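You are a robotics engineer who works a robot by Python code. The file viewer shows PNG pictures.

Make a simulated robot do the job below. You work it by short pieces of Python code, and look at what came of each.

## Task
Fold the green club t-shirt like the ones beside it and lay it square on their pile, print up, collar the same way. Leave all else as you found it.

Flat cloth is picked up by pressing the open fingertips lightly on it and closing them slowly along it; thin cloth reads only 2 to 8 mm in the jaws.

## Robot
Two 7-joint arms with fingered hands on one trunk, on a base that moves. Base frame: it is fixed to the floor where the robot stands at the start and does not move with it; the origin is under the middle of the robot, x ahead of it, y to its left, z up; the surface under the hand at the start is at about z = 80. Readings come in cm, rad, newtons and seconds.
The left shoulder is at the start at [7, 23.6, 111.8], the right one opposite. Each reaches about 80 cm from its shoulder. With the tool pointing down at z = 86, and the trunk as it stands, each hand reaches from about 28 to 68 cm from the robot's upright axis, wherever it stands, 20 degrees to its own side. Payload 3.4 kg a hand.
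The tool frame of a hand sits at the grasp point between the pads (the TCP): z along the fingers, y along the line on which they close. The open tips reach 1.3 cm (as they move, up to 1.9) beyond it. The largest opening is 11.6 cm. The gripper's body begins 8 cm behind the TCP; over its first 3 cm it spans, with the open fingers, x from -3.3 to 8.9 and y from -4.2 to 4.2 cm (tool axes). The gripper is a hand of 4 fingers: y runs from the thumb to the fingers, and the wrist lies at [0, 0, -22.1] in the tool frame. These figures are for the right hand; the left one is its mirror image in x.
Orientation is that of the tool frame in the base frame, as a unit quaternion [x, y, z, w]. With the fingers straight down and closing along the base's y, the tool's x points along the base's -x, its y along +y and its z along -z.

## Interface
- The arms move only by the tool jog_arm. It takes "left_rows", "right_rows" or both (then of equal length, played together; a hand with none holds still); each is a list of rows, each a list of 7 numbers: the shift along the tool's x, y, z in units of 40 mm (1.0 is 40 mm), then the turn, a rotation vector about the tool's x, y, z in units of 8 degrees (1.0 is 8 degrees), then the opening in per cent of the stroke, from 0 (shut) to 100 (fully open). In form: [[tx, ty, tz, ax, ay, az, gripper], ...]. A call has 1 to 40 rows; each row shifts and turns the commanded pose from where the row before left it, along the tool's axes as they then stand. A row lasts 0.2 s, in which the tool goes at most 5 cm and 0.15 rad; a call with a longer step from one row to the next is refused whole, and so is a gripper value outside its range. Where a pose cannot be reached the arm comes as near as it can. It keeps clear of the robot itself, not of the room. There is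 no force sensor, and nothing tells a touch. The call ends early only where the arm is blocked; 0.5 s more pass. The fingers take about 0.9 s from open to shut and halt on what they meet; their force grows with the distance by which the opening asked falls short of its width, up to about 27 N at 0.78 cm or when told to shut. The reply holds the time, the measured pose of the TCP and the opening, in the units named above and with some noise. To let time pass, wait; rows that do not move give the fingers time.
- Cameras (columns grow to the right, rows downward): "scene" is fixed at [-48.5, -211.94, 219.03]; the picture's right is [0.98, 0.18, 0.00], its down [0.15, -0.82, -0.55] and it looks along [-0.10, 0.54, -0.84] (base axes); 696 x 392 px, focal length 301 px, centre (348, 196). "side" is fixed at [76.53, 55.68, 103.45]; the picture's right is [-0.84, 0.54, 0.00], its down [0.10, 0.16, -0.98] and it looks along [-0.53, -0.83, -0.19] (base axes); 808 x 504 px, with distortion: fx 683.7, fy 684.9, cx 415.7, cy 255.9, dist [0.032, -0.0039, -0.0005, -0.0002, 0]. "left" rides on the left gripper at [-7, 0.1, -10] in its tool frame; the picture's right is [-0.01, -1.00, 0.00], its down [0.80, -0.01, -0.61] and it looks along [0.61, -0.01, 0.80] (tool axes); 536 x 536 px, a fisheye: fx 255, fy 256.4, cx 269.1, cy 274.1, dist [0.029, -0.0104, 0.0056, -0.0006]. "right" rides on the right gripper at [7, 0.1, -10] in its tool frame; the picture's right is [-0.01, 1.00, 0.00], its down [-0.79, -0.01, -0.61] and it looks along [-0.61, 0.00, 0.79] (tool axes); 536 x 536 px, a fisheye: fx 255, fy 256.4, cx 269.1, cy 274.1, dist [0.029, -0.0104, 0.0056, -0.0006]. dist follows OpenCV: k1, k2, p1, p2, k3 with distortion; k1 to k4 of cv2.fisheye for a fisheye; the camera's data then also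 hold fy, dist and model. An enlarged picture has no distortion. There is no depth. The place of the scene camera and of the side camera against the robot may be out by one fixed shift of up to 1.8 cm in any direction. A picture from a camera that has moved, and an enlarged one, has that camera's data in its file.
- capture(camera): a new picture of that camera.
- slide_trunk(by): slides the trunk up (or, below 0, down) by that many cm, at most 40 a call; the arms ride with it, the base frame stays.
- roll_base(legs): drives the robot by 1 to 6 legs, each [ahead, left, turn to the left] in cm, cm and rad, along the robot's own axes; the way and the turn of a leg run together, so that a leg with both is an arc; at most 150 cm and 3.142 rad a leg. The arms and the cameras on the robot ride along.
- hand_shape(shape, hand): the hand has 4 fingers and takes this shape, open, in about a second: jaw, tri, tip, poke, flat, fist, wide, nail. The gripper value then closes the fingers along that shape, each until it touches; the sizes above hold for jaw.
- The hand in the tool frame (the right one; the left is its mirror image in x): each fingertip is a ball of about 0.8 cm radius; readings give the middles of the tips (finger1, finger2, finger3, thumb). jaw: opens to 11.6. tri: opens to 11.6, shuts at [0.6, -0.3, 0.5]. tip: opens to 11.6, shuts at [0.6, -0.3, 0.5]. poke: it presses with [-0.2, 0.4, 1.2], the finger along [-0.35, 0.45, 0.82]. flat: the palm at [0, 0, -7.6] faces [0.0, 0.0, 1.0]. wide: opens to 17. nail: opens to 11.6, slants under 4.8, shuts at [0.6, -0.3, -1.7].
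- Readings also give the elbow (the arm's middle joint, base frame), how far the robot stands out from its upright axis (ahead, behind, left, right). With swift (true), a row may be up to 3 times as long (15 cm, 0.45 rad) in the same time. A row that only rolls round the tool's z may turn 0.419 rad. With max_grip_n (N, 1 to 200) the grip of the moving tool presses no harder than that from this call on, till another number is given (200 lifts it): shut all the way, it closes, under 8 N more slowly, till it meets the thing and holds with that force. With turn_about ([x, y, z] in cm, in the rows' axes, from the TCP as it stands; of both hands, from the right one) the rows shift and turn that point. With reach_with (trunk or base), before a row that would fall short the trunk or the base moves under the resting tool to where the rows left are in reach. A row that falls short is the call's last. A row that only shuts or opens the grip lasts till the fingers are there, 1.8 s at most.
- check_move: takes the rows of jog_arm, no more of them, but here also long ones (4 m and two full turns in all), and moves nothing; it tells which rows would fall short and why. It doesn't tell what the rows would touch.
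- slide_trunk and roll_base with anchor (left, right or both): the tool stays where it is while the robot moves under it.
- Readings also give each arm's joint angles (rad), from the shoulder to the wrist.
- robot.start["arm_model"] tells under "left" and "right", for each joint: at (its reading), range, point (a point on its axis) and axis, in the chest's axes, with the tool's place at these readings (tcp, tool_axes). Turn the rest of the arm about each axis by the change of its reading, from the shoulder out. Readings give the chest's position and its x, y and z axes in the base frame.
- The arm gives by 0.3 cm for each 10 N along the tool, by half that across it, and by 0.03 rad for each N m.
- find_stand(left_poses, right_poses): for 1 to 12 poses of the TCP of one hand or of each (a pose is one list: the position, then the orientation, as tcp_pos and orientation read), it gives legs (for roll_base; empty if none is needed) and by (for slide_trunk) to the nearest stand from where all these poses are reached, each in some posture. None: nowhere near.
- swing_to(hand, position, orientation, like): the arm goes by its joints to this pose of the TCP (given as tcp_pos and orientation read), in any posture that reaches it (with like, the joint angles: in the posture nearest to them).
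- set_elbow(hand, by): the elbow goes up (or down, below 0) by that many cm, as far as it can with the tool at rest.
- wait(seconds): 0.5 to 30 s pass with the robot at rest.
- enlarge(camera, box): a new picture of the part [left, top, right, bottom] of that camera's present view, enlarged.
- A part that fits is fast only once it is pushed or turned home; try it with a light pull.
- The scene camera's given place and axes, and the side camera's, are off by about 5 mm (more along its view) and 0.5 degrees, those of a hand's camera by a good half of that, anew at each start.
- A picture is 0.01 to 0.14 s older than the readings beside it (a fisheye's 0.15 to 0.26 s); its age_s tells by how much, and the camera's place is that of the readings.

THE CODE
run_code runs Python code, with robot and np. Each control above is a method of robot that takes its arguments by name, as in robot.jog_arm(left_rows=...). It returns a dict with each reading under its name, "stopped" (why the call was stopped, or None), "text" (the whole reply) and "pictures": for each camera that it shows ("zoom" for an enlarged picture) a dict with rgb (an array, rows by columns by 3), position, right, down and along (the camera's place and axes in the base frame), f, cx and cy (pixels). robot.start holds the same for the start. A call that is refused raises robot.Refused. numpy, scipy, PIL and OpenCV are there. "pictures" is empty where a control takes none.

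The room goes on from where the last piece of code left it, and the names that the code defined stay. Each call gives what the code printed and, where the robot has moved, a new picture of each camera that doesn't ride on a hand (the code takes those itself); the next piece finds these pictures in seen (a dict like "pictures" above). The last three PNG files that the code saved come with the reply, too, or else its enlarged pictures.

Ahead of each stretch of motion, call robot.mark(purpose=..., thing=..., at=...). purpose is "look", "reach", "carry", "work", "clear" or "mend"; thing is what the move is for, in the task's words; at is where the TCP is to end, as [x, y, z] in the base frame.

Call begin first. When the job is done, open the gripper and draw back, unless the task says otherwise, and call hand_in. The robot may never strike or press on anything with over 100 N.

Request:
begin()

```text
The code runs in /workdir/runs/start0.
time_s: 0.0
left_tcp_pos: [47.8, 22.06, 102.17]
left_orientation: [0.001, 1.0, 0.0, -0.001]
left_width: 11.58
left_shape: jaw
left_fingertips: [[-1.92, 6.59, 0.49], [1.85, 6.51, 0.47], [1.88, -6.55, 0.52], [-1.89, -6.62, 0.51]]
left_joint angles: [1.489, 0.799, -1.073, 1.702, -1.574, 2.011, -0.684]
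left_elbow: [27.83, 41.21, 111.61]
right_tcp_pos: [54.32, -15.86, 101.94]
right_orientation: [-0.001, 1.0, -0.001, -0.001]
right_width: 11.57
right_shape: jaw
right_fingertips: [[1.85, 6.56, 0.53], [-1.87, 6.65, 0.42], [-1.96, -6.53, 0.5], [1.94, -6.56, 0.5]]
right_joint angles: [1.511, 0.468, -1.07, 1.323, 1.388, -2.012, -0.771]
right_elbow: [32.56, -33.7, 111.64]
trunk travel left (down, up): [-62.5, 31.5]
robot x, y, heading: [-0.07, 0.26, 0.003]
stands out: [59.3, 26.3, 49.0, 41.4]
chest position: [0.42, -0.13, 111.93]
chest axes: [[1.0, 0.0, -0.0033], [0.0, 1.0, -0.0003], [0.0033, 0.0003, 1.0]]
at 0 s; pictures: scene, side
```

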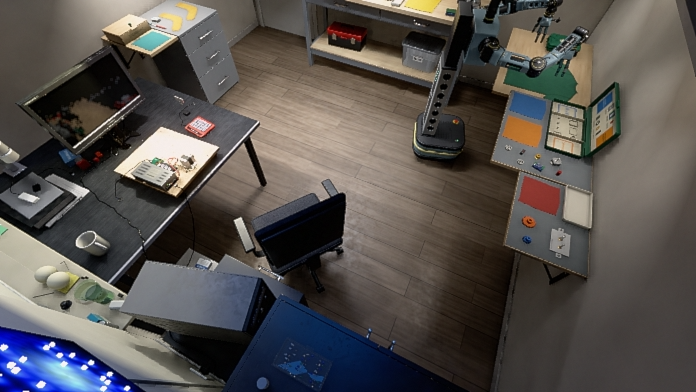

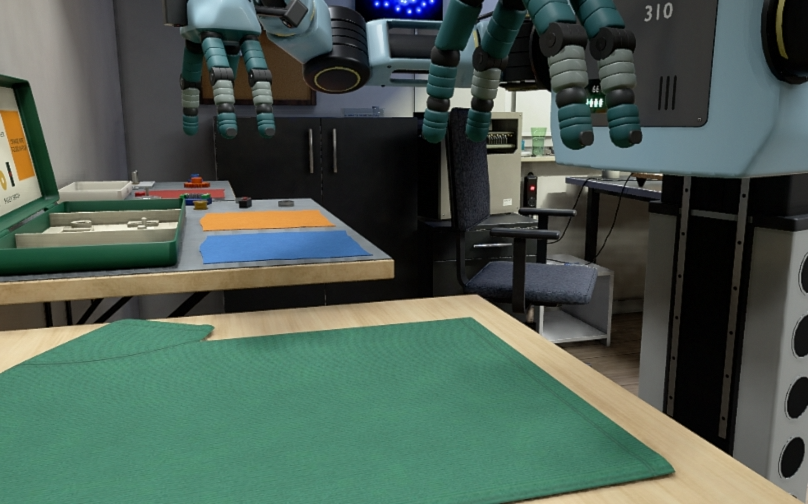

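```python
from PIL import Image
import json
print(robot.start.keys())
def save(p,name):
    Image.fromarray(p['rgb']).save(name)
L=robot.capture(camera='left')['pictures']['left']
R=robot.capture(camera='right')['pictures']['right']
print({k:v for k,v in L.items() if k!='rgb'})
Z=robot.enlarge(camera='scene',box=[480,10,620,130])['pictures']['zoom']
print({k:v for k,v in Z.items() if k!='rgb'})
save(L,'L0.png');save(R,'R0.png');save(Z,'Z0.png')
print(robot.start['arm_model'])
```

```text
dict_keys(['stopped', 'text', 'time_s', 'left_tcp_pos', 'left_orientation', 'left_width', 'left_shape', 'left_fingertips', 'left_joint angles', 'left_elbow', 'right_tcp_pos', 'right_orientation', 'right_width', 'right_shape', 'right_fingertips', 'right_joint angles', 'right_elbow', 'trunk travel left (down, up)', 'robot x, y, heading', 'stands out', 'chest position', 'chest axes', 'pictures', 'arm_model'])
{'position': array([ 54.72,  22.03, 112.2 ]), 'right': array([ 0.0082, -1.    ,  0.0016]), 'down': array([-0.7942, -0.0055,  0.6076]), 'along': array([-0.6076, -0.0063, -0.7942]), 'f': 255.0, 'cx': 269.1, 'cy': 274.1, 'fy': 256.4, 'dist': array([ 0.029 , -0.0104,  0.0056, -0.0006]), 'model': 'fisheye', 'age_s': 0.195}
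{'position': array([ -48.5 , -211.94,  219.03]), 'right': array([0.9833, 0.1818, 0.    ]), 'down': array([ 0.1522, -0.823 , -0.5472]), 'along': array([-0.0995,  0.5381, -0.837 ]), 'f': 984.5, 'cx': -311.9, 'cy': 607.6, 'age_s': 0.035}
{'left': {'at': [1.48807, 0.79866, -1.07303, 1.70152, -1.57499, 2.01132, -0.68382], 'range': [[-1.15192, 2.96706], [-0.40143, 2.56563], [-2.56563, 2.56563], [0.03491, 2.51327], [-2.86234, 2.86234], [-2.00713, 2.00713], [-3.00197, 3.00197]], 'point': [[6.63, 16.88, 0.04], [6.63, 23.57, 0.04], [12.34, 29.45, -0.41], [27.56, 41.41, -0.25], [35.31, 36.41, 3.92], [47.06, 21.93, 12.79], [47.09, 21.94, 7.29]], 'axis': [[0.0, -1.0, -0.0003], [0.0794, -0.0003, 0.9968], [-0.6954, -0.7165, 0.0551], [0.2713, -0.3328, -0.9031], [-0.5691, 0.7013, -0.4294], [0.7751, 0.6318, 0.0046], [-0.0056, -0.0004, 1.0]], 'slides': [False, False, False, False, False, False, False], 'tcp': [47.18, 21.94, -9.36], 'tool_axes': [[-1.0, -0.0001, -0.0056], [-0.0001, 1.0, 0.0004], [0.0056, 0.0004, -1.0]]}, 'right': {'at': [1.51146, 0.46845, -1.06989, 1.32296, 1.38684, -2.01306, -0.77213], 'range': [[-1.15192, 2.96706], [-0.40143, 2.56563], [-2.56563, 2.56563], [0.03491, 2.51327], [-2.86234, 2.86234], [-2.00713, 2.00713], [-3.00197, 3.00197]], 'point': [[6.63, -16.96, 0.03], [6.63, -23.65, 0.02], [13.94, -27.35, -0.39], [32.21, -33.75, -0.04], [40.49, -29.27, 3.69], [53.45, -15.9, 12.59], [53.48, -15.9, 7.09]], 'axis': [[0.0, -1.0, -0.0003], [-0.0561, 0.0003, -0.9984], [0.8908, -0.4515, -0.0502], [-0.1673, -0.4288, 0.8878], [0.628, 0.6478, 0.4313], [0.7166, -0.6975, 0.0042], [0.0055, -0.0003, -1.0]], 'slides': [False, False, False, False, False, False, False], 'tcp': [53.57, -15.9, -9.55], 'tool_axes': [[-1.0, -0.0003, -0.0055], [-0.0003, 1.0, -0.0003], [0.0055, -0.0003, -1.0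]]}}
at 0 s; pictures: L0.png, R0.png, Z0.png
```

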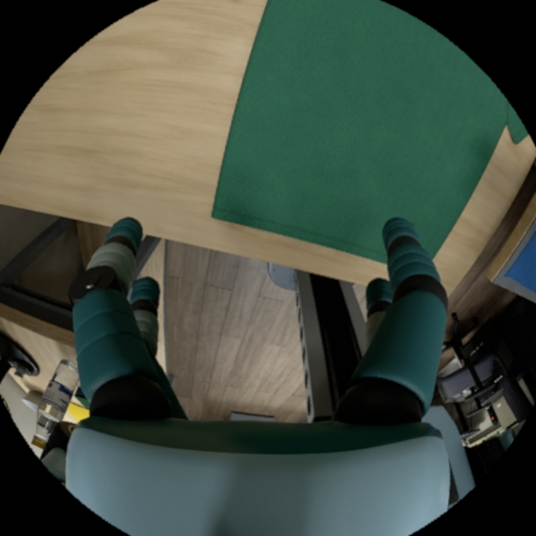

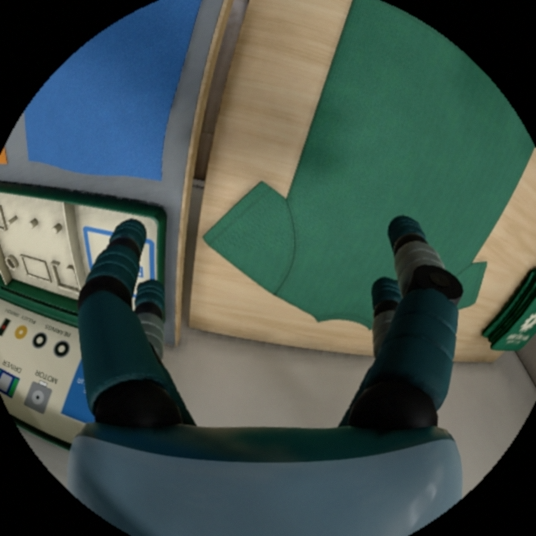

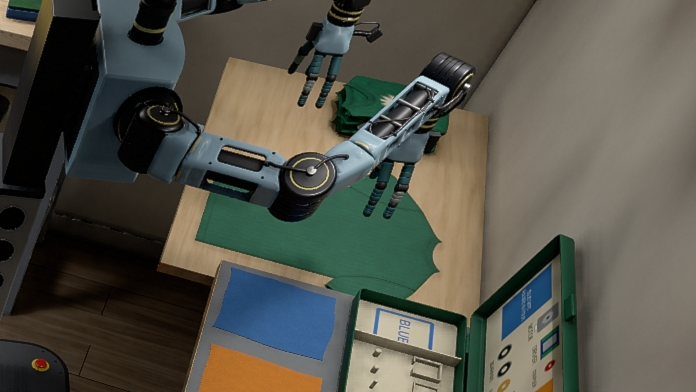

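```python
import cv2
from scipy.spatial.transform import Rotation as Rot
def proj(p,P):
    P=np.asarray(P,float)
    d=P-np.asarray(p['position'])
    x=d@np.asarray(p['right']);y=d@np.asarray(p['down']);z=d@np.asarray(p['along'])
    fx=p['f'];fy=p.get('fy',fx)
    if p.get('model')=='fisheye':
        r=np.hypot(x,y);th=np.arctan2(r,z);k=p['dist']
        td=th*(1+k[0]*th**2+k[1]*th**4+k[2]*th**6+k[3]*th**8)
        s=td/np.maximum(r,1e-9)
        u=fx*x*s+p['cx'];v=fy*y*s+p['cy']
        bad=th>1.3
    else:
        zz=np.maximum(z,1e-6)
        a=x/zz;b=y/zz
        bad=z<=0
        if p.get('dist') is not None:
            k1,k2,p1,p2,k3=p['dist'];r2=a*a+b*b
            bad=bad|(r2>1.5)
            s=1+k1*r2+k2*r2**2+k3*r2**3
            a,b=a*s+2*p1*a*b+p2*(r2+2*a*a),b*s+p1*(r2+2*b*b)+2*p2*a*b
        u=fx*a+p['cx'];v=fy*b+p['cy']
    u=np.where(bad,-1e4,u);v=np.where(bad,-1e4,v)
    return np.stack([u,v],-1)
def ray(p,u,v):
    fx=p['f'];fy=p.get('fy',fx)
    K=np.array([[fx,0,p['cx']],[0,fy,p['cy']],[0,0,1.]])
    pt=np.array([[[u,v]]],float)
    if p.get('model')=='fisheye':
        a,b=cv2.fisheye.undistortPoints(pt,K,np.array(p['dist'],float))[0,0]
    elif p.get('dist') is not None:
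        a,b=cv2.undistortPoints(pt,K,np.array(p['dist'],float))[0,0]
    else:
        a=(u-p['cx'])/fx;b=(v-p['cy'])/fy
    d=a*np.asarray(p['right'])+b*np.asarray(p['down'])+np.asarray(p['along'])
    return d/np.linalg.norm(d)
def hit(p,u,v,z=80):
    d=ray(p,u,v);o=np.asarray(p['position']);return o+d*(z-o[2])/d[2]
def ortho(p,z=80,xr=(20,105),yr=(-45,65),s=8,grid=True,gs=10):
    xs=xr[1]-np.arange(int((xr[1]-xr[0])*s))/s
    ys=yr[1]-np.arange(int((yr[1]-yr[0])*s))/s
    X,Y=np.meshgrid(xs,ys,indexing='ij')
    uv=proj(p,np.stack([X,Y,np.full_like(X,z)],-1)).astype(np.float32)
    im=cv2.remap(p['rgb'],uv[...,0],uv[...,1],cv2.INTER_CUBIC)
    if grid:
        ov=im.copy()
        for x in range(int(np.ceil(xr[0]/gs)*gs),int(xr[1])+1,gs):
            r=int(round((xr[1]-x)*s));cv2.line(ov,(0,r),(im.shape[1],r),(255,255,255),1)
        for y in range(int(np.ceil(yr[0]/gs)*gs),int(yr[1])+1,gs):
            c=int(round((yr[1]-y)*s));cv2.line(ov,(c,0),(c,im.shape[0]),(255,255,255),1)
        im=cv2.addWeighted(ov,0.3,im,0.7,0)
        for x in range(int(np.ceil(xr[0]/gs)*gs),int(xr[1])+1,gs):
            r=int(round((xr[1]-x)*s));cv2.putText(im,str(x),(2,r-2),0,0.4,(255,255,0),1)
        for y in range(int(np.ceil(yr[0]/gs)*gs),int(yr[1])+1,gs):
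            c=int(round((yr[1]-y)*s));cv2.putText(im,str(y),(c+2,12),0,0.4,(255,255,0),1)
    return im
def sv(im,n): Image.fromarray(im).save(n)
S0=robot.start['pictures']['side']
sv(ortho(L),'oL.png');sv(ortho(R),'oR.png');sv(ortho(Z),'oZ.png')
```

```text
at 0 s; pictures: oL.png, oR.png, oZ.png
```

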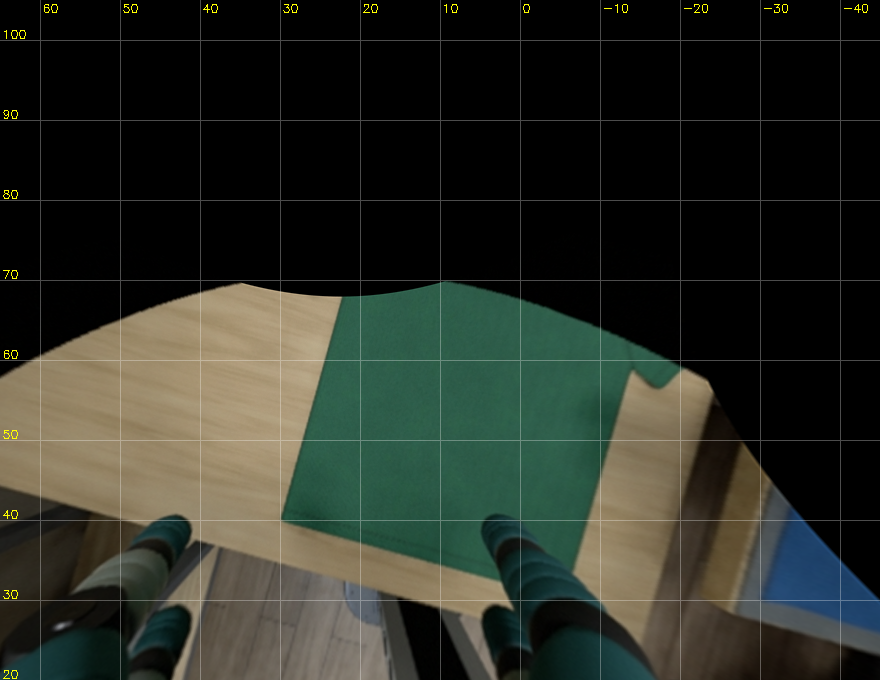

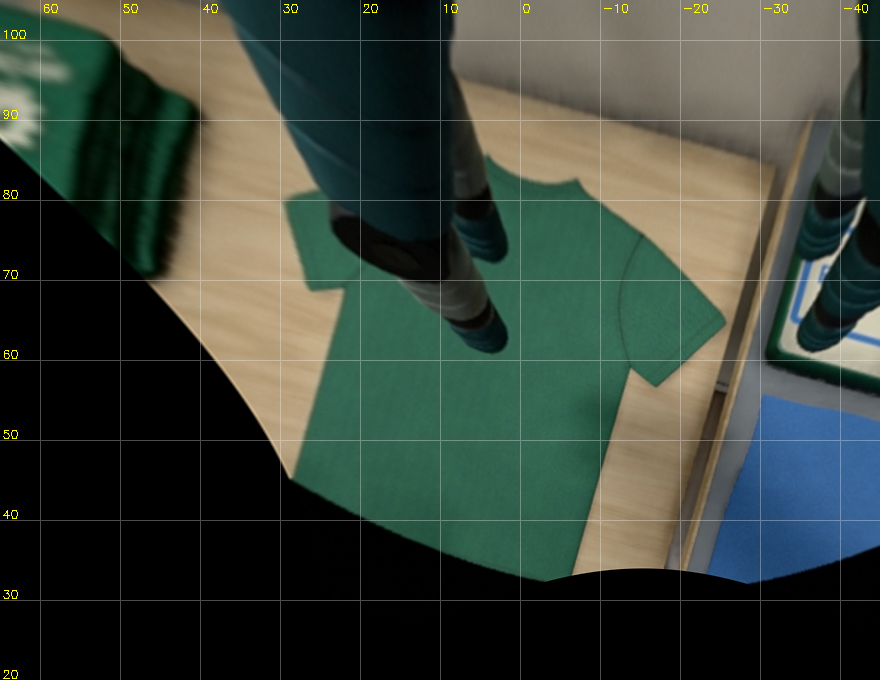

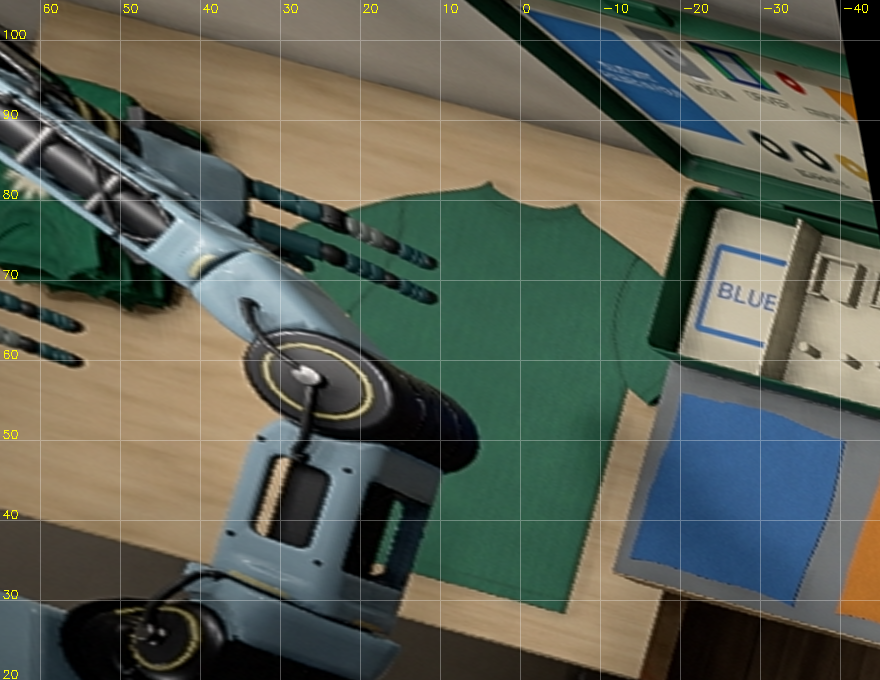

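```python
Z1=robot.enlarge(camera='scene',box=[535,25,585,60])['pictures']['zoom'];save(Z1,'Z1.png')
Z2=robot.enlarge(camera='right',box=[456,255,536,365])['pictures']['zoom'];save(Z2,'Z2.png')
sv(ortho(S0),'oS.png')
```

```text
at 0 s; pictures: Z1.png, Z2.png, oS.png
```

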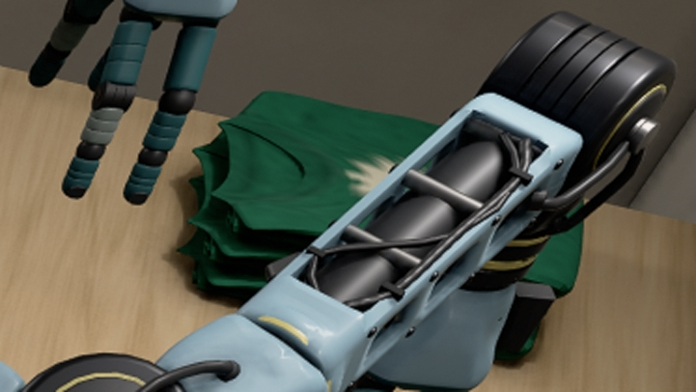

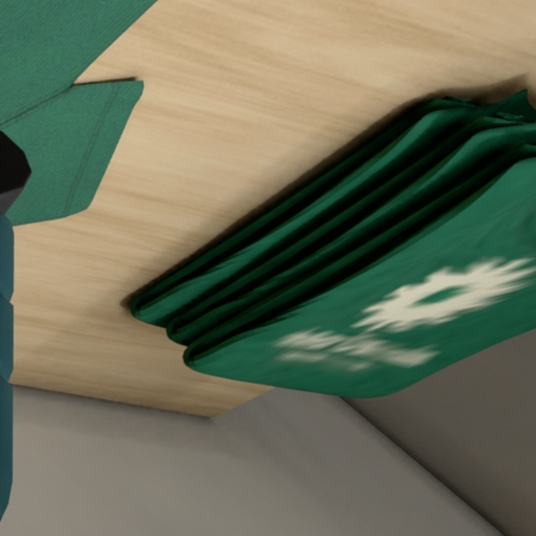

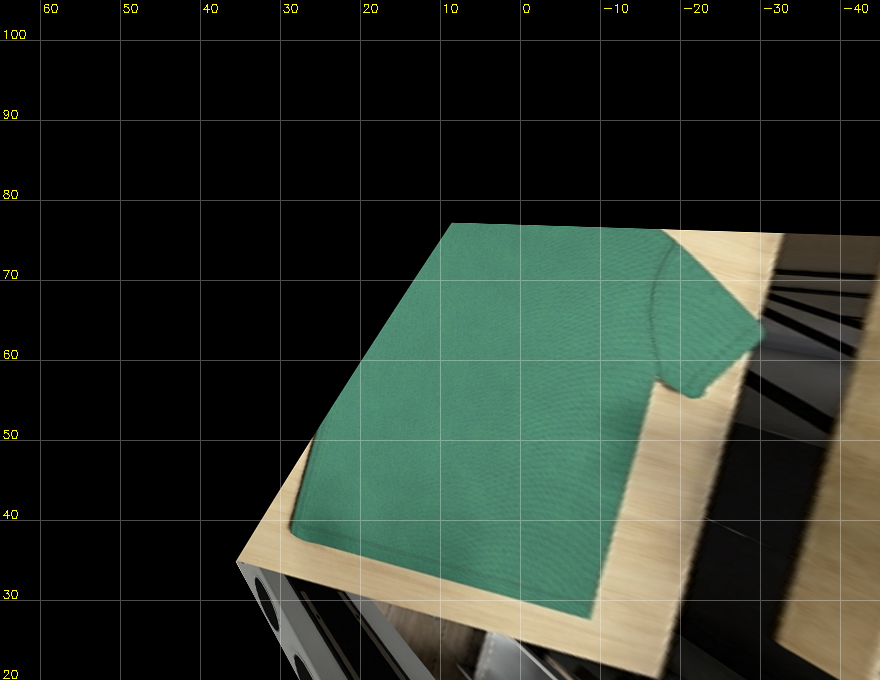

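```python
TH=np.radians(-15.1)
U=np.array([np.cos(TH),np.sin(TH),0]);V=np.array([-np.sin(TH),np.cos(TH),0]);W=np.array([0,0,1.])
MT=np.stack([U,V,W],1)
def T2B(p): return np.asarray(p,float)@MT.T
def B2T(p): return np.asarray(p,float)@MT
def orthoT(p,z=80,ur=(20,95),vr=(-15,95),s=8,grid=True,gs=10,gain=1.0):
    xs=ur[1]-np.arange(int((ur[1]-ur[0])*s))/s
    ys=vr[1]-np.arange(int((vr[1]-vr[0])*s))/s
    X,Y=np.meshgrid(xs,ys,indexing='ij')
    uv=proj(p,T2B(np.stack([X,Y,np.full_like(X,z)],-1))).astype(np.float32)
    im=cv2.remap(p['rgb'],uv[...,0],uv[...,1],cv2.INTER_CUBIC)
    if gain!=1: im=(255*(im/255.)**(1/gain)).astype(np.uint8)
    if grid:
        ov=im.copy()
        for x in range(int(np.ceil(ur[0]/gs)*gs),int(ur[1])+1,gs):
            r=int(round((ur[1]-x)*s));cv2.line(ov,(0,r),(im.shape[1],r),(255,255,255),1)
        for y in range(int(np.ceil(vr[0]/gs)*gs),int(vr[1])+1,gs):
            c=int(round((vr[1]-y)*s));cv2.line(ov,(c,0),(c,im.shape[0]),(255,255,255),1)
        im=cv2.addWeighted(ov,0.25,im,0.75,0)
        for x in range(int(np.ceil(ur[0]/gs)*gs),int(ur[1])+1,gs):
            r=int(round((ur[1]-x)*s));cv2.putText(im,str(x),(2,r-2),0,0.4,(255,255,0),1)
        for y in range(int(np.ceil(vr[0]/gs)*gs),int(vr[1])+1,gs):
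            c=int(round((vr[1]-y)*s));cv2.putText(im,str(y),(c+2,12),0,0.4,(255,255,0),1)
    return im
def tri(*obs):
    A=np.zeros((3,3));b=np.zeros(3);rs=[]
    for p,u,v in obs:
        d=ray(p,u,v);o=np.asarray(p['position']);M=np.eye(3)-np.outer(d,d);A+=M;b+=M@o;rs.append((M,o))
    X=np.linalg.solve(A,b)
    return B2T(X).round(1),[round(float(np.linalg.norm(M@(X-o))),2) for M,o in rs]
print('far right top',tri((Z1,572,290),(Z2,186,358)))
print('far right bottom',tri((Z1,515,362),(Z2,132,308)))
print('gear',tri((Z1,385,178),(Z2,445,293)))
Z3=robot.enlarge(camera='scene',box=[400,90,520,175])['pictures']['zoom']
sv(np.hstack([orthoT(Z2,z=87,ur=(45,90),vr=(50,95),s=12,gs=5,gain=1.4),orthoT(Z1,z=87,ur=(45,90),vr=(50,95),s=12,gs=5,gain=1.4)]),'a.png')
a=orthoT(R,z=80.3,ur=(20,95),vr=(-15,65),s=10,gs=5);b=orthoT(L,z=80.3,ur=(20,95),vr=(-15,65),s=10,gs=5)
sv(np.hstack([b,a]),'b.png');save(Z3,'Z3.png')
```

```text
far right top (array([72.3, 50.3, 90. ]), [0.0, 0.0])
far right bottom (array([70.6, 45.7, 87.8]), [0.63, 0.63])
gear (array([59.7, 48.5, 94.2]), [1.75, 1.75])
at 0 s; pictures: a.png, b.png, Z3.png
```

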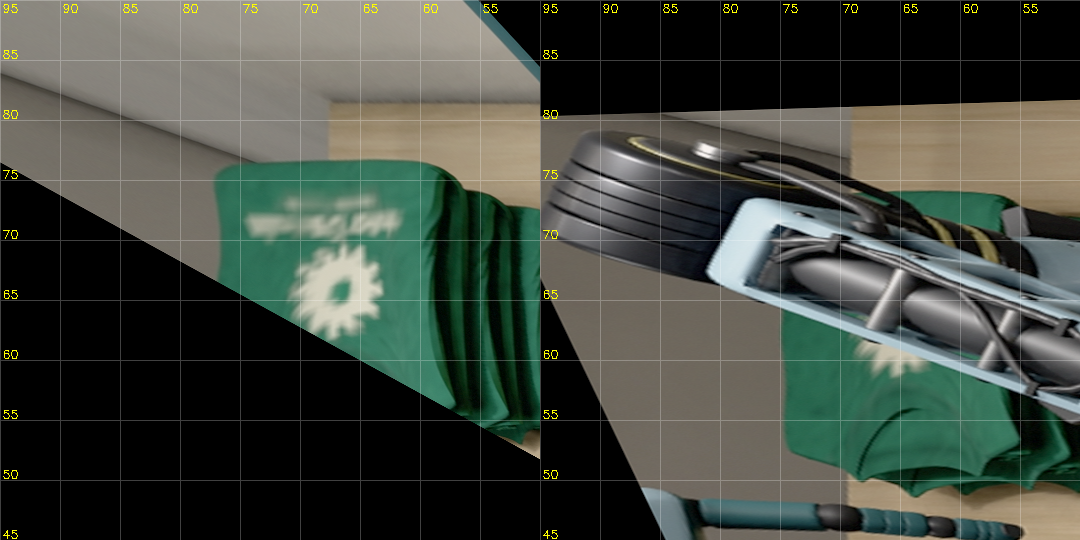

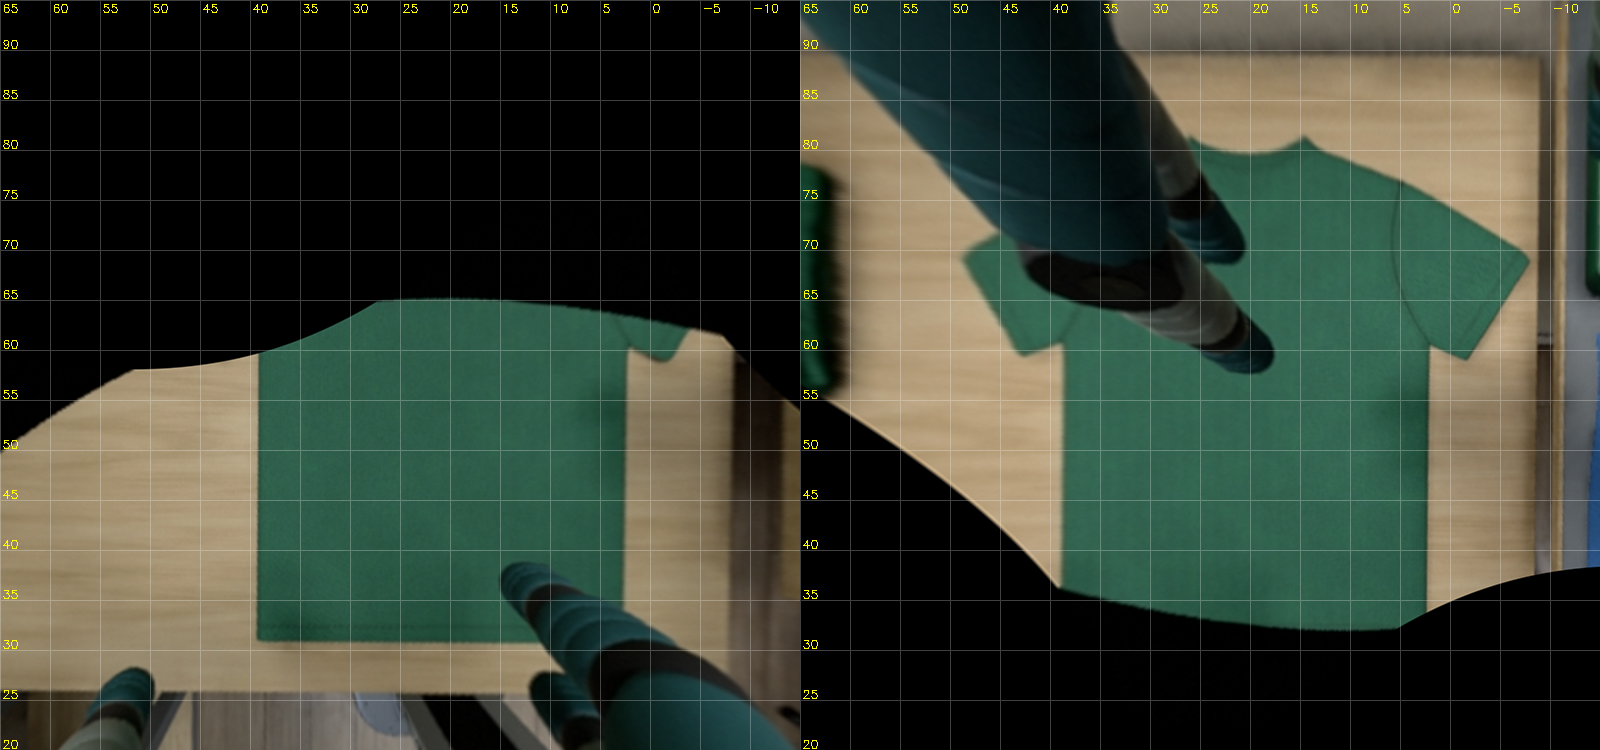

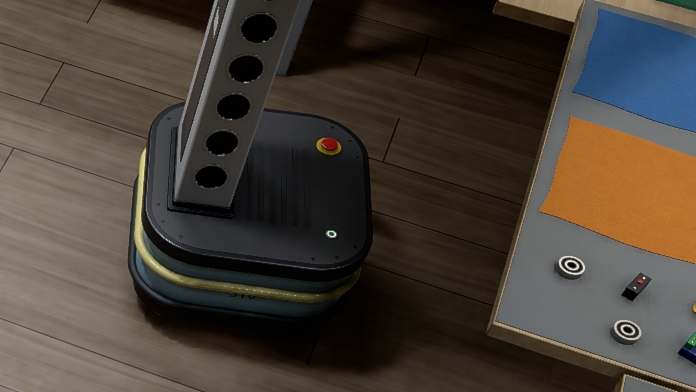

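```python
Z4=robot.enlarge(camera='side',box=[560,400,700,500])['pictures']['zoom'];save(Z4,'Z4.png')
Z5=robot.enlarge(camera='side',box=[90,290,240,380])['pictures']['zoom'];save(Z5,'Z5.png')
Z6=robot.enlarge(camera='scene',box=[400,0,640,135])['pictures']['zoom'];save(Z6,'Z6.png')
print(robot.start['text'])
```

```text
time_s: 0.0
left_tcp_pos: [47.8, 22.06, 102.17]
left_orientation: [0.001, 1.0, 0.0, -0.001]
left_width: 11.58
left_shape: jaw
left_fingertips: [[-1.92, 6.59, 0.49], [1.85, 6.51, 0.47], [1.88, -6.55, 0.52], [-1.89, -6.62, 0.51]]
left_joint angles: [1.489, 0.799, -1.073, 1.702, -1.574, 2.011, -0.684]
left_elbow: [27.83, 41.21, 111.61]
right_tcp_pos: [54.32, -15.86, 101.94]
right_orientation: [-0.001, 1.0, -0.001, -0.001]
right_width: 11.57
right_shape: jaw
right_fingertips: [[1.85, 6.56, 0.53], [-1.87, 6.65, 0.42], [-1.96, -6.53, 0.5], [1.94, -6.56, 0.5]]
right_joint angles: [1.511, 0.468, -1.07, 1.323, 1.388, -2.012, -0.771]
right_elbow: [32.56, -33.7, 111.64]
trunk travel left (down, up): [-62.5, 31.5]
robot x, y, heading: [-0.07, 0.26, 0.003]
stands out: [59.3, 26.3, 49.0, 41.4]
chest position: [0.42, -0.13, 111.93]
chest axes: [[1.0, 0.0, -0.0033], [0.0, 1.0, -0.0003], [0.0033, 0.0003, 1.0]]
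at 0 s; pictures: Z4.png, Z5.png, Z6.png
```

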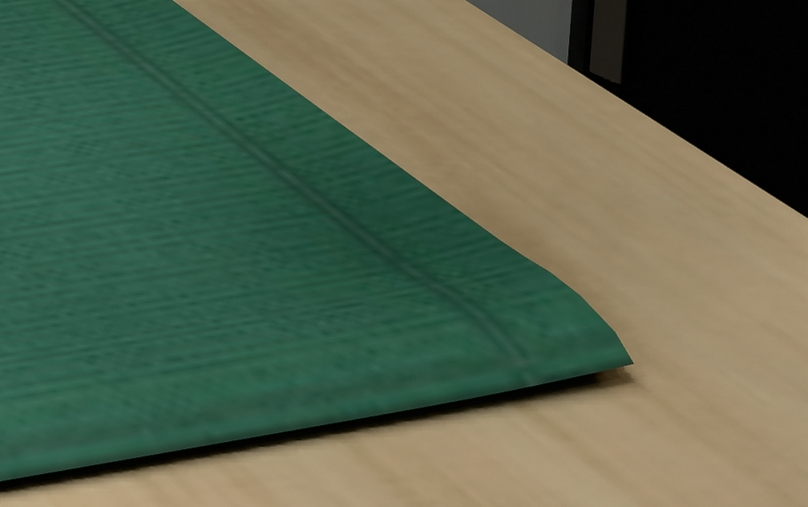

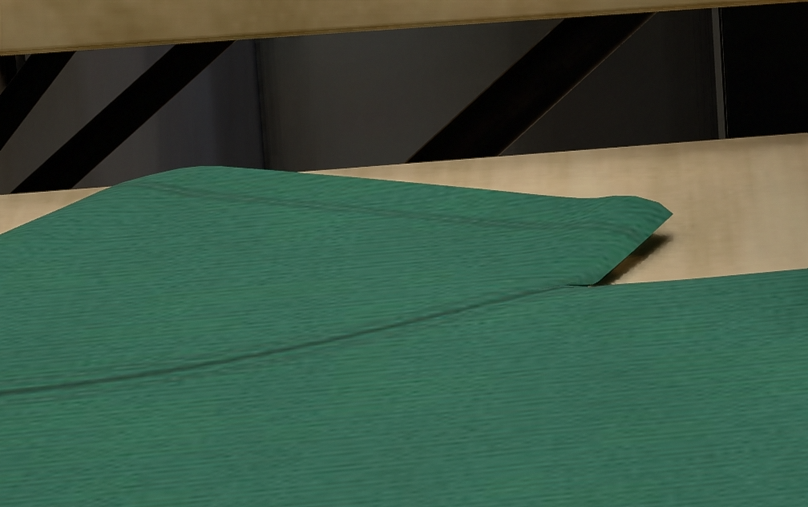

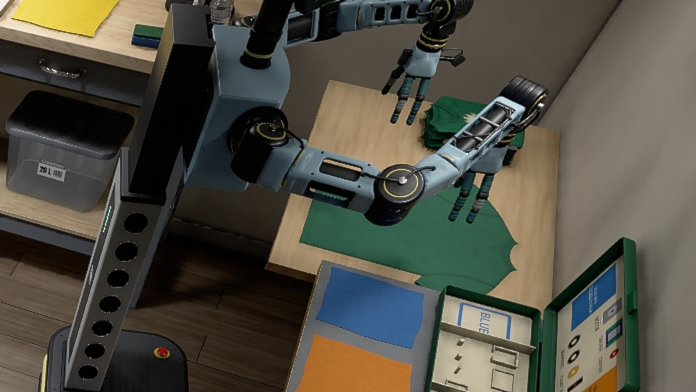

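```python
Z7=robot.enlarge(camera='scene',box=[300,0,560,170])['pictures']['zoom'];save(Z7,'Z7.png')
SC0=robot.start['pictures']['scene']
sv(np.hstack([orthoT(Z7,z=0,ur=(-80,80),vr=(-40,140),s=4,gain=1.5),orthoT(L,z=0,ur=(-80,80),vr=(-40,140),s=4,gain=1.5)]),'a.png')
Z8=robot.enlarge(camera='left',box=[0,180,200,480])['pictures']['zoom'];save(Z8,'Z8.png')
```

```text
at 0 s; pictures: Z7.png, a.png, Z8.png
```

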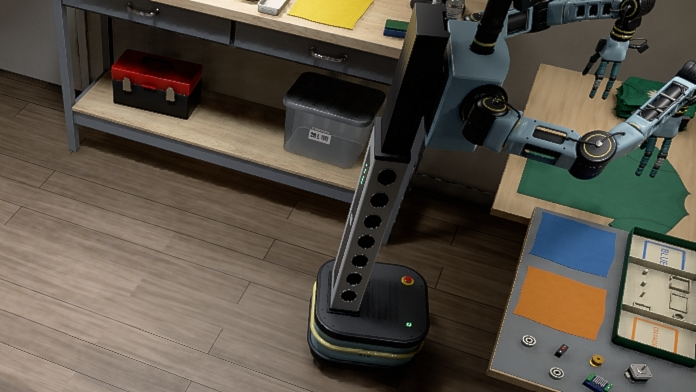

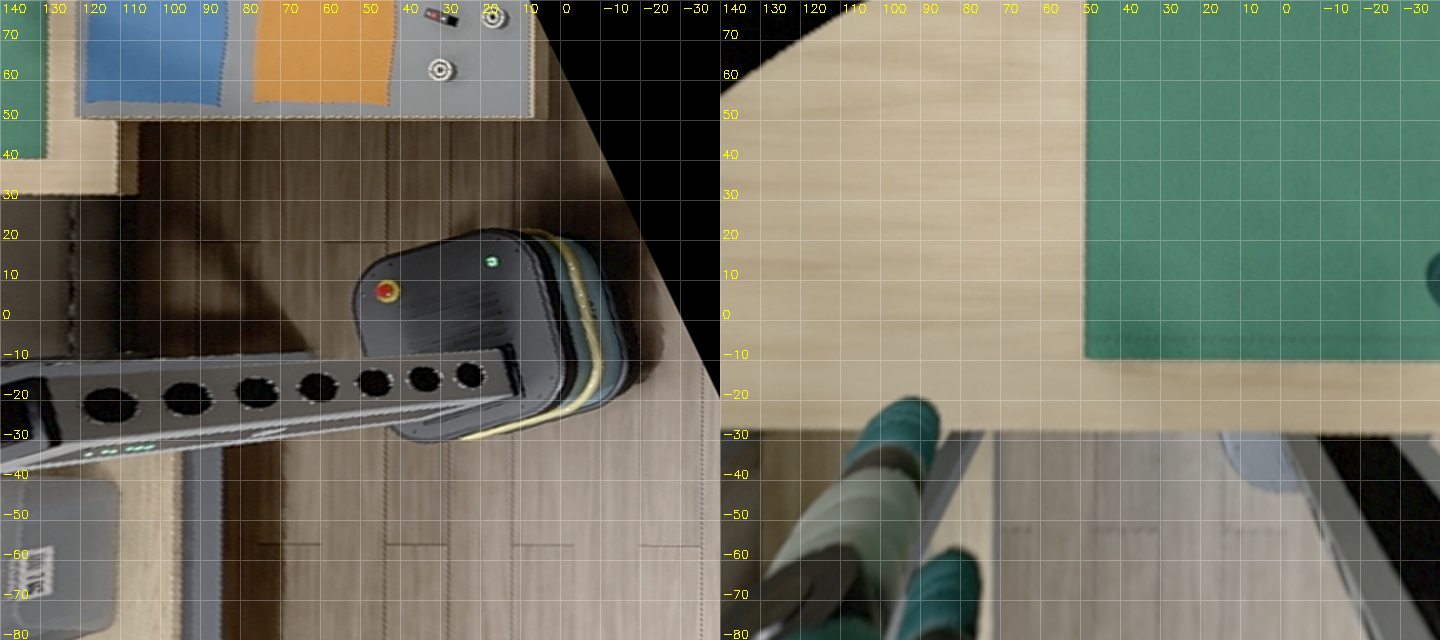

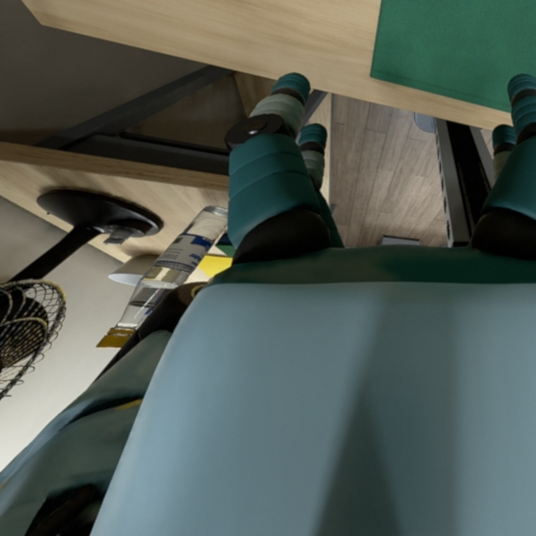

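```python
from scipy.optimize import least_squares
AM=robot.start['arm_model']
def rodr(a,t):
    K=np.array([[0,-a[2],a[1]],[a[2],0,-a[0]],[-a[1],a[0],0]]);return np.eye(3)+np.sin(t)*K+(1-np.cos(t))*K@K
ARM={h:dict(at=np.array(AM[h]['at']),pt=np.array(AM[h]['point']),ax=np.array([np.array(a)/np.linalg.norm(a) for a in AM[h]['axis']]),rng=np.array(AM[h]['range']),tcp=np.array(AM[h]['tcp']),R=Rot.from_matrix(np.array(AM[h]['tool_axes']).T).as_matrix()) for h in ('left','right')}
def fk(h,q):
    A=ARM[h];Rm=np.eye(3);t=np.zeros(3);pts=[]
    for i in range(7):
        pts.append(Rm@A['pt'][i]+t)
        Ri=rodr(A['ax'][i],q[i]-A['at'][i]);ti=A['pt'][i]-Ri@A['pt'][i]
        t=Rm@ti+t;Rm=Rm@Ri
    return Rm@A['tcp']+t,Rm@A['R'],np.array(pts)
def ik(h,p,Rm,q0,w=0.02):
    A=ARM[h];lo=A['rng'][:,0]+0.03;hi=A['rng'][:,1]-0.03
    q0=np.clip(q0,lo+1e-4,hi-1e-4)
    def f(q):
        pp,RR,_=fk(h,q)
        return np.r_[(pp-p),20*Rot.from_matrix(RR.T@Rm).as_rotvec(),w*10*(q-q0)]
    s=least_squares(f,q0,bounds=(lo,hi),max_nfev=40)
    pp,RR,pts=fk(h,s.x)
    return s.x,np.linalg.norm(pp-p),np.degrees(np.linalg.norm(Rot.from_matrix(RR.T@Rm).as_rotvec())),pts
# tool orientation in table axes: yaw 0 = start-like (tool x=-u, y=+v); lean = hand body leans toward a horizontal direction
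R_DOWN=np.diag([-1.,1,-1])
def ori(yaw=0,lean_u=0,lean_v=0):
    return Rot.from_rotvec(np.radians([-lean_v,lean_u,0])).as_matrix()@rodr(np.array([0,0,1.]),np.radians(yaw))@R_DOWN
print(ori(0,30,0)[:,2],ori(0,0,30)[:,2])
for h in ('left','right'):
    for dq in (0,):
        q=ARM[h]['at'].copy();print(h,fk(h,q)[2].round(1))
Z4=robot.enlarge(camera='side',box=[400,280,540,370])['pictures']['zoom'];save(Z4,'Z4.png')
Z5=robot.enlarge(camera='left',box=[170,170,260,260])['pictures']['zoom'];save(Z5,'Z5.png')
Z6=robot.enlarge(camera='right',box=[185,165,325,305])['pictures']['zoom'];save(Z6,'Z6.png')
print('neighbour table corner',tri((S0,393,261),(Z,222,262)))
print('case corner',tri((S0,178,243),(R,160,210)))
print('case corner',tri((S0,178,243),(Z,358,291)))
```

```text
[-0.5        0.        -0.8660254] [ 0.        -0.5       -0.8660254]
left [[ 6.6 16.9  0. ]
 [ 6.6 23.6  0. ]
 [12.3 29.4 -0.4]
 [27.6 41.4 -0.2]
 [35.3 36.4  3.9]
 [47.1 21.9 12.8]
 [47.1 21.9  7.3]]
right [[  6.6 -17.    0. ]
 [  6.6 -23.6   0. ]
 [ 13.9 -27.4  -0.4]
 [ 32.2 -33.8  -0. ]
 [ 40.5 -29.3   3.7]
 [ 53.4 -15.9  12.6]
 [ 53.5 -15.9   7.1]]
neighbour table corner (array([ 35.1, -11.8,  85.3]), [0.65, 0.65])
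case corner (array([ 62. , -11.4,  89. ]), [0.4, 0.4])
case corner (array([ 61.3, -13.2,  88.4]), [1.2, 1.2])
at 0 s; pictures: Z4.png, Z5.png, Z6.png
```

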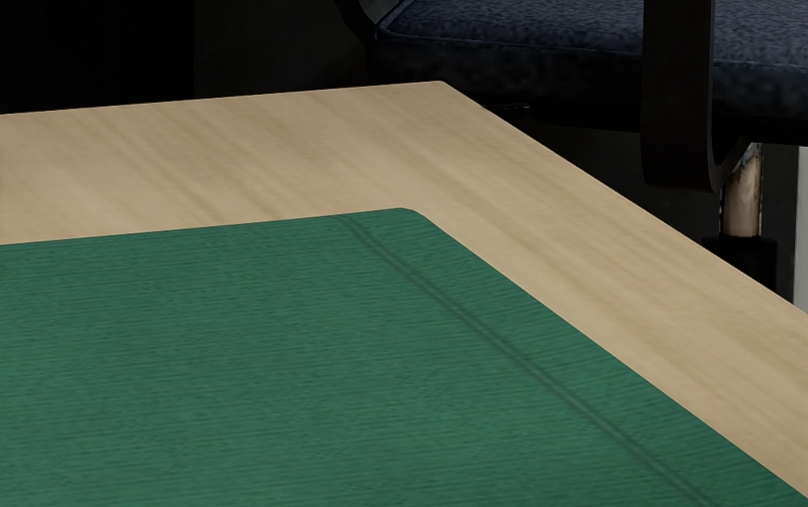

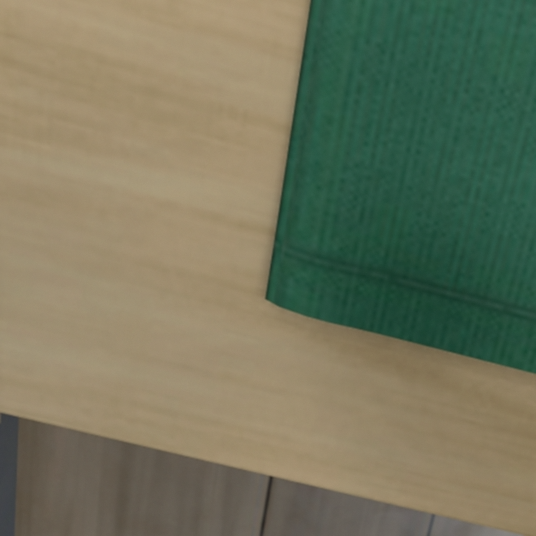

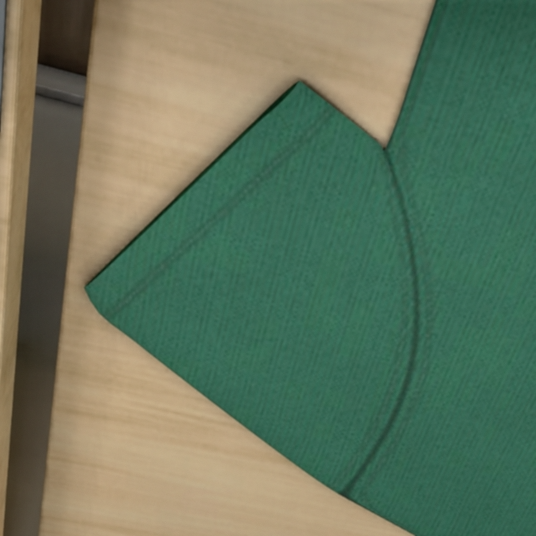

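```python
from scipy.spatial.transform import Slerp
def Rz(d): return rodr(np.array([0,0,1.]),np.radians(d))
state=dict(robot.start)
def pose_meas(h,s=None):
    s=s or state
    return np.array(s[h+'_tcp_pos'],float),Rot.from_quat(s[h+'_orientation']).as_matrix()
def rows_from(p,Rm,seq):
    rows=[]
    for (p1,R1,g) in seq:
        rows.append([*(Rm.T@(p1-p)/4.0),*(np.degrees(Rot.from_matrix(Rm.T@R1).as_rotvec())/8.0),float(np.clip(g,0,100))]);p,Rm=p1,R1
    return [[float(x) for x in r] for r in rows]
def tool(yaw,lean=0,leandir=(0,1)):
    d=np.array([leandir[0],leandir[1],0.]);d/=np.linalg.norm(d)
    return rodr(np.cross([0,0,1.],d),np.radians(lean))@Rz(yaw)@R_DOWN
def pinch_pose(h,pt,nout,lean):
    # pt: middle between the two gripping tips (the pair away from the camera); nout: heading (deg) of camera side; body leans away from camera side
    n=np.array([np.cos(np.radians(nout)),np.sin(np.radians(nout))])
    yaw=nout-180 if h=='right' else nout
    Rm=tool(yaw,lean,-n)
    off=np.array([-1.9 if h=='right' else 1.9,0,0.5])
    return np.asarray(pt,float)-Rm@off,Rm
def side_arc(side,m,hem,slv,n=12,z0=81.1,z1=81.8,leanH=(8,45),leanS=(12,35),hH=5.5,hS=11):
    # side=-1: right side of shirt, +1: left side
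    hh='left' if side<0 else 'right';hs='right' if side<0 else 'left'
    out={hh:[],hs:[]}
    for i in range(n+1):
        t=i/n;a=np.pi*t;s=(1-np.cos(a))/2
        ph=[hem[0],m+(hem[1]-m)*np.cos(a),z0+(z1-z0)*t+hH*np.sin(a)]
        ps=[slv[0],m+(slv[1]-m)*np.cos(a),z0+(z1-z0)*t+hS*np.sin(a)]
        out[hh].append(pinch_pose(hh,ph,90*side,leanH[0]+(leanH[1]-leanH[0])*t))
        out[hs].append(pinch_pose(hs,ps,side*(122-64*t),leanS[0]+(leanS[1]-leanS[0])*t))
    return out
def rel(stand,p,Rm,dz=0):
    # table pose -> pose in the base frame as if the robot stood at `stand` (u,v,heading deg rel. table) instead of where it is
    x,y,hd=state['robot x, y, heading']
    A=Rz(np.degrees(hd))@Rz(stand[2]).T
    return A@(p-np.array([stand[0],stand[1],dz]))+np.array([x,y,0]),A@Rm
def interp(p0,R0,p1,R1,n):
    sl=Slerp([0,1],Rot.from_matrix([R0,R1]))
    return [(p0+(p1-p0)*t,sl(t).as_matrix()) for t in np.arange(1,n+1)/n]
def test(stand,arc,dz=0):
    rr={}
    for h in arc:
        p,Rm=pose_meas(h)
        seq=[rel(stand,*a,dz) for a in arc[h]]
        pre=interp(p,Rm,seq[0][0]+[0,0,8],seq[0][1],10)
        rr[h+'_rows']=rows_from(p,Rm,[(a,b,30) for a,b in pre+seq])
    return robot.check_move(**rr)
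arcR=side_arc(-1,10.4,(37,3.9),(64.3,-3.4))
for st in [(0,0,15.1),(8,20.7,0),(12,20.7,0),(10,14,15),(12,18,25)]:
    print(st,test(st,arcR)['text'],'\n')
```

```text
(0, 0, 15.1) right hand would fall short: row 14, 15, 16, 17, 18, 19, 20, 21, 22, 23 (row 14: the arm is stretched; short by 2.8 cm and 0.087 rad; no clear posture reaches the last pose from here; it does with the base 14.1 cm ahead and 14.1 to the left; with reach_with the robot looks for a place from which the rows are in reach)
left fingertips at the last pose, as now bent (base frame): [[45.7, 2.7, 84.5], [46.4, 5.3, 81.9], [33.7, 8.7, 81.8], [33.0, 6.1, 84.5]]
right fingertips at the last pose, as now bent (base frame): [[62.7, 2.2, 84.0], [61.8, 5.1, 81.9], [74.5, 9.0, 81.9], [75.4, 6.0, 84.1]] 

(8, 20.7, 0) right hand would fall short: row 22, 23 (row 22: joint 2 at its end (1 is at the shoulder); short by 2.0 cm and 0.052 rad; the last pose is in reach with the trunk moved by -10.0 cm; with reach_with the robot looks for a place from which the rows are in reach)
left fingertips at the last pose, as now bent (base frame): [[35.6, -6.2, 84.5], [35.6, -3.5, 81.8], [22.4, -3.6, 81.8], [22.4, -6.3, 84.5]]
right fingertips at the last pose, as now bent (base frame): [[52.2, -2.2, 84.0], [50.5, 0.4, 81.8], [61.7, 7.4, 81.9], [63.3, 4.8, 84.0]] 

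(12, 20.7, 0) every row is in reach
left fingertips at the last pose, as now bent (base frame): [[31.6, -6.3, 84.5], [31.6, -3.6, 81.8], [18.4, -3.6, 81.8], [18.4, -6.3, 84.5]]
right fingertips at the last pose, as now bent (base frame): [[48.2, -2.2, 84.0], [46.5, 0.4, 81.8], [57.7, 7.4, 81.9], [59.3, 4.8, 84.0]] 

(10, 14, 15) every row is in reach
left fingertips at the last pose, as now bent (base frame): [[32.5, -8.2, 84.5], [33.2, -5.6, 81.8], [20.4, -2.3, 81.8], [19.7, -4.9, 84.5]]
right fingertips at the last pose, as now bent (base frame): [[49.5, -8.7, 84.0], [48.5, -5.7, 81.8], [61.2, -1.9, 81.8], [62.1, -4.8, 84.0]] 

(12, 18, 25) left hand would fall short: row 10, 11, 12, 13 (row 10: the arm would meet the robot's body; short by 5.0 cm and 0.175 rad; another posture of the arm reaches the last pose; with reach_with the robot looks for a place from which the rows are in reach)
left fingertips at the last pose, as now bent (base frame): [[27.1, -16.6, 84.5], [28.2, -14.1, 81.8], [16.2, -8.6, 81.8], [15.1, -11.0, 84.5]]
right fingertips at the last pose, as now bent (base frame): [[43.7, -20.0, 84.0], [43.3, -16.9, 81.8], [56.4, -15.3, 81.8], [56.8, -18.4, 84.0]]
at 0 s; pictures: scene, side
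```

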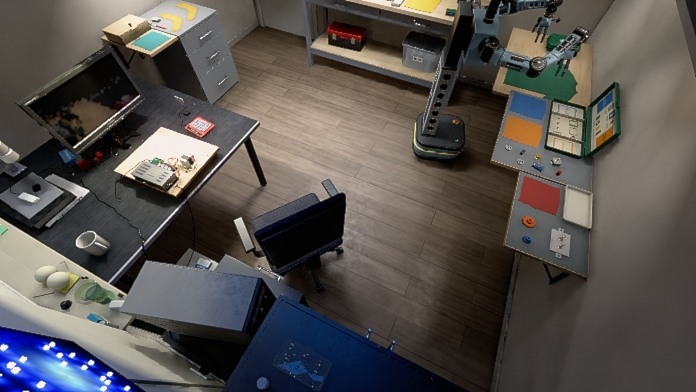

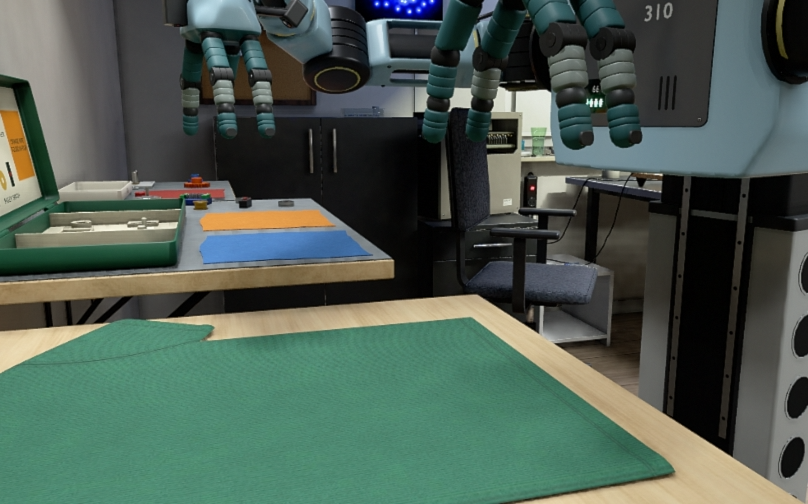

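```python
arcL=side_arc(1,31.0,(37,37.5),(64.3,44.6))
for st in [(11,20.7,0),(13,20.7,0),(14,20.7,0),(12,19,0),(12,22.5,0)]:
    for nm,arc in (('R',side_arc(-1,10.4,(35,3.9),(64.8,-3.4))),('L',side_arc(1,31.0,(35,37.5),(64.8,44.6)))):
        print(st,nm,test(st,arc)['text'].split('fingertips')[0][:330])
c=[robot.capture(camera='left') for i in range(3)]
print(c[0].keys());print(c[0]['text'])
```

```text
(11, 20.7, 0) R every row is in reach
left 
(11, 20.7, 0) L every row is in reach
left 
(13, 20.7, 0) R left hand would fall short: row 21, 22, 23 (row 21: joint 4 at its end (1 is at the shoulder); short by 0.6 cm and 0.017 rad; the last pose is in reach with the trunk moved by 5.0 cm; with reach_with the robot looks for a place from which the rows are in reach)
left 
(13, 20.7, 0) L right hand would fall short: row 22 (row 22: joint 4 at its end (1 is at the shoulder); short by 1.5 cm and 0.052 rad; another posture of the arm reaches the last pose; with reach_with the robot looks for a place from which the rows are in reach)
left 
(14, 20.7, 0) R left hand would fall short: row 21, 22, 23 (row 21: joint 4 at its end (1 is at the shoulder); short by 1.6 cm and 0.052 rad; the last pose is in reach with the trunk moved by 5.0 cm; with reach_with the robot looks for a place from which the rows are in reach)
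left 
(14, 20.7, 0) L right hand would fall short: row 21, 22, 23 (row 21: joint 4 at its end (1 is at the shoulder); short by 1.3 cm and 0.052 rad; the last pose is in reach with the trunk moved by 5.0 cm; with reach_with the robot looks for a place from which the rows are in reach)
left 
(12, 19, 0) R left hand would fall short: row 21, 22, 23 (row 21: joint 4 at its end (1 is at the shoulder); short by 1.5 cm and 0.052 rad; the last pose is in reach with the trunk moved by 5.0 cm; with reach_with the robot looks for a place from which the rows are in reach)
left 
(12, 19, 0) L every row is in reach
left 
(12, 22.5, 0) R every row is in reach
left 
(12, 22.5, 0) L right hand would fall short: row 21, 22, 23 (row 21: joint 4 at its end (1 is at the shoulder); short by 1.3 cm and 0.052 rad; the last pose is in reach with the trunk moved by 5.0 cm; with reach_with the robot looks for a place from which the rows are in reach)
left 
dict_keys(['stopped', 'text', 'taken', 'pictures'])
taken
at 0 s; pictures: scene, side
```

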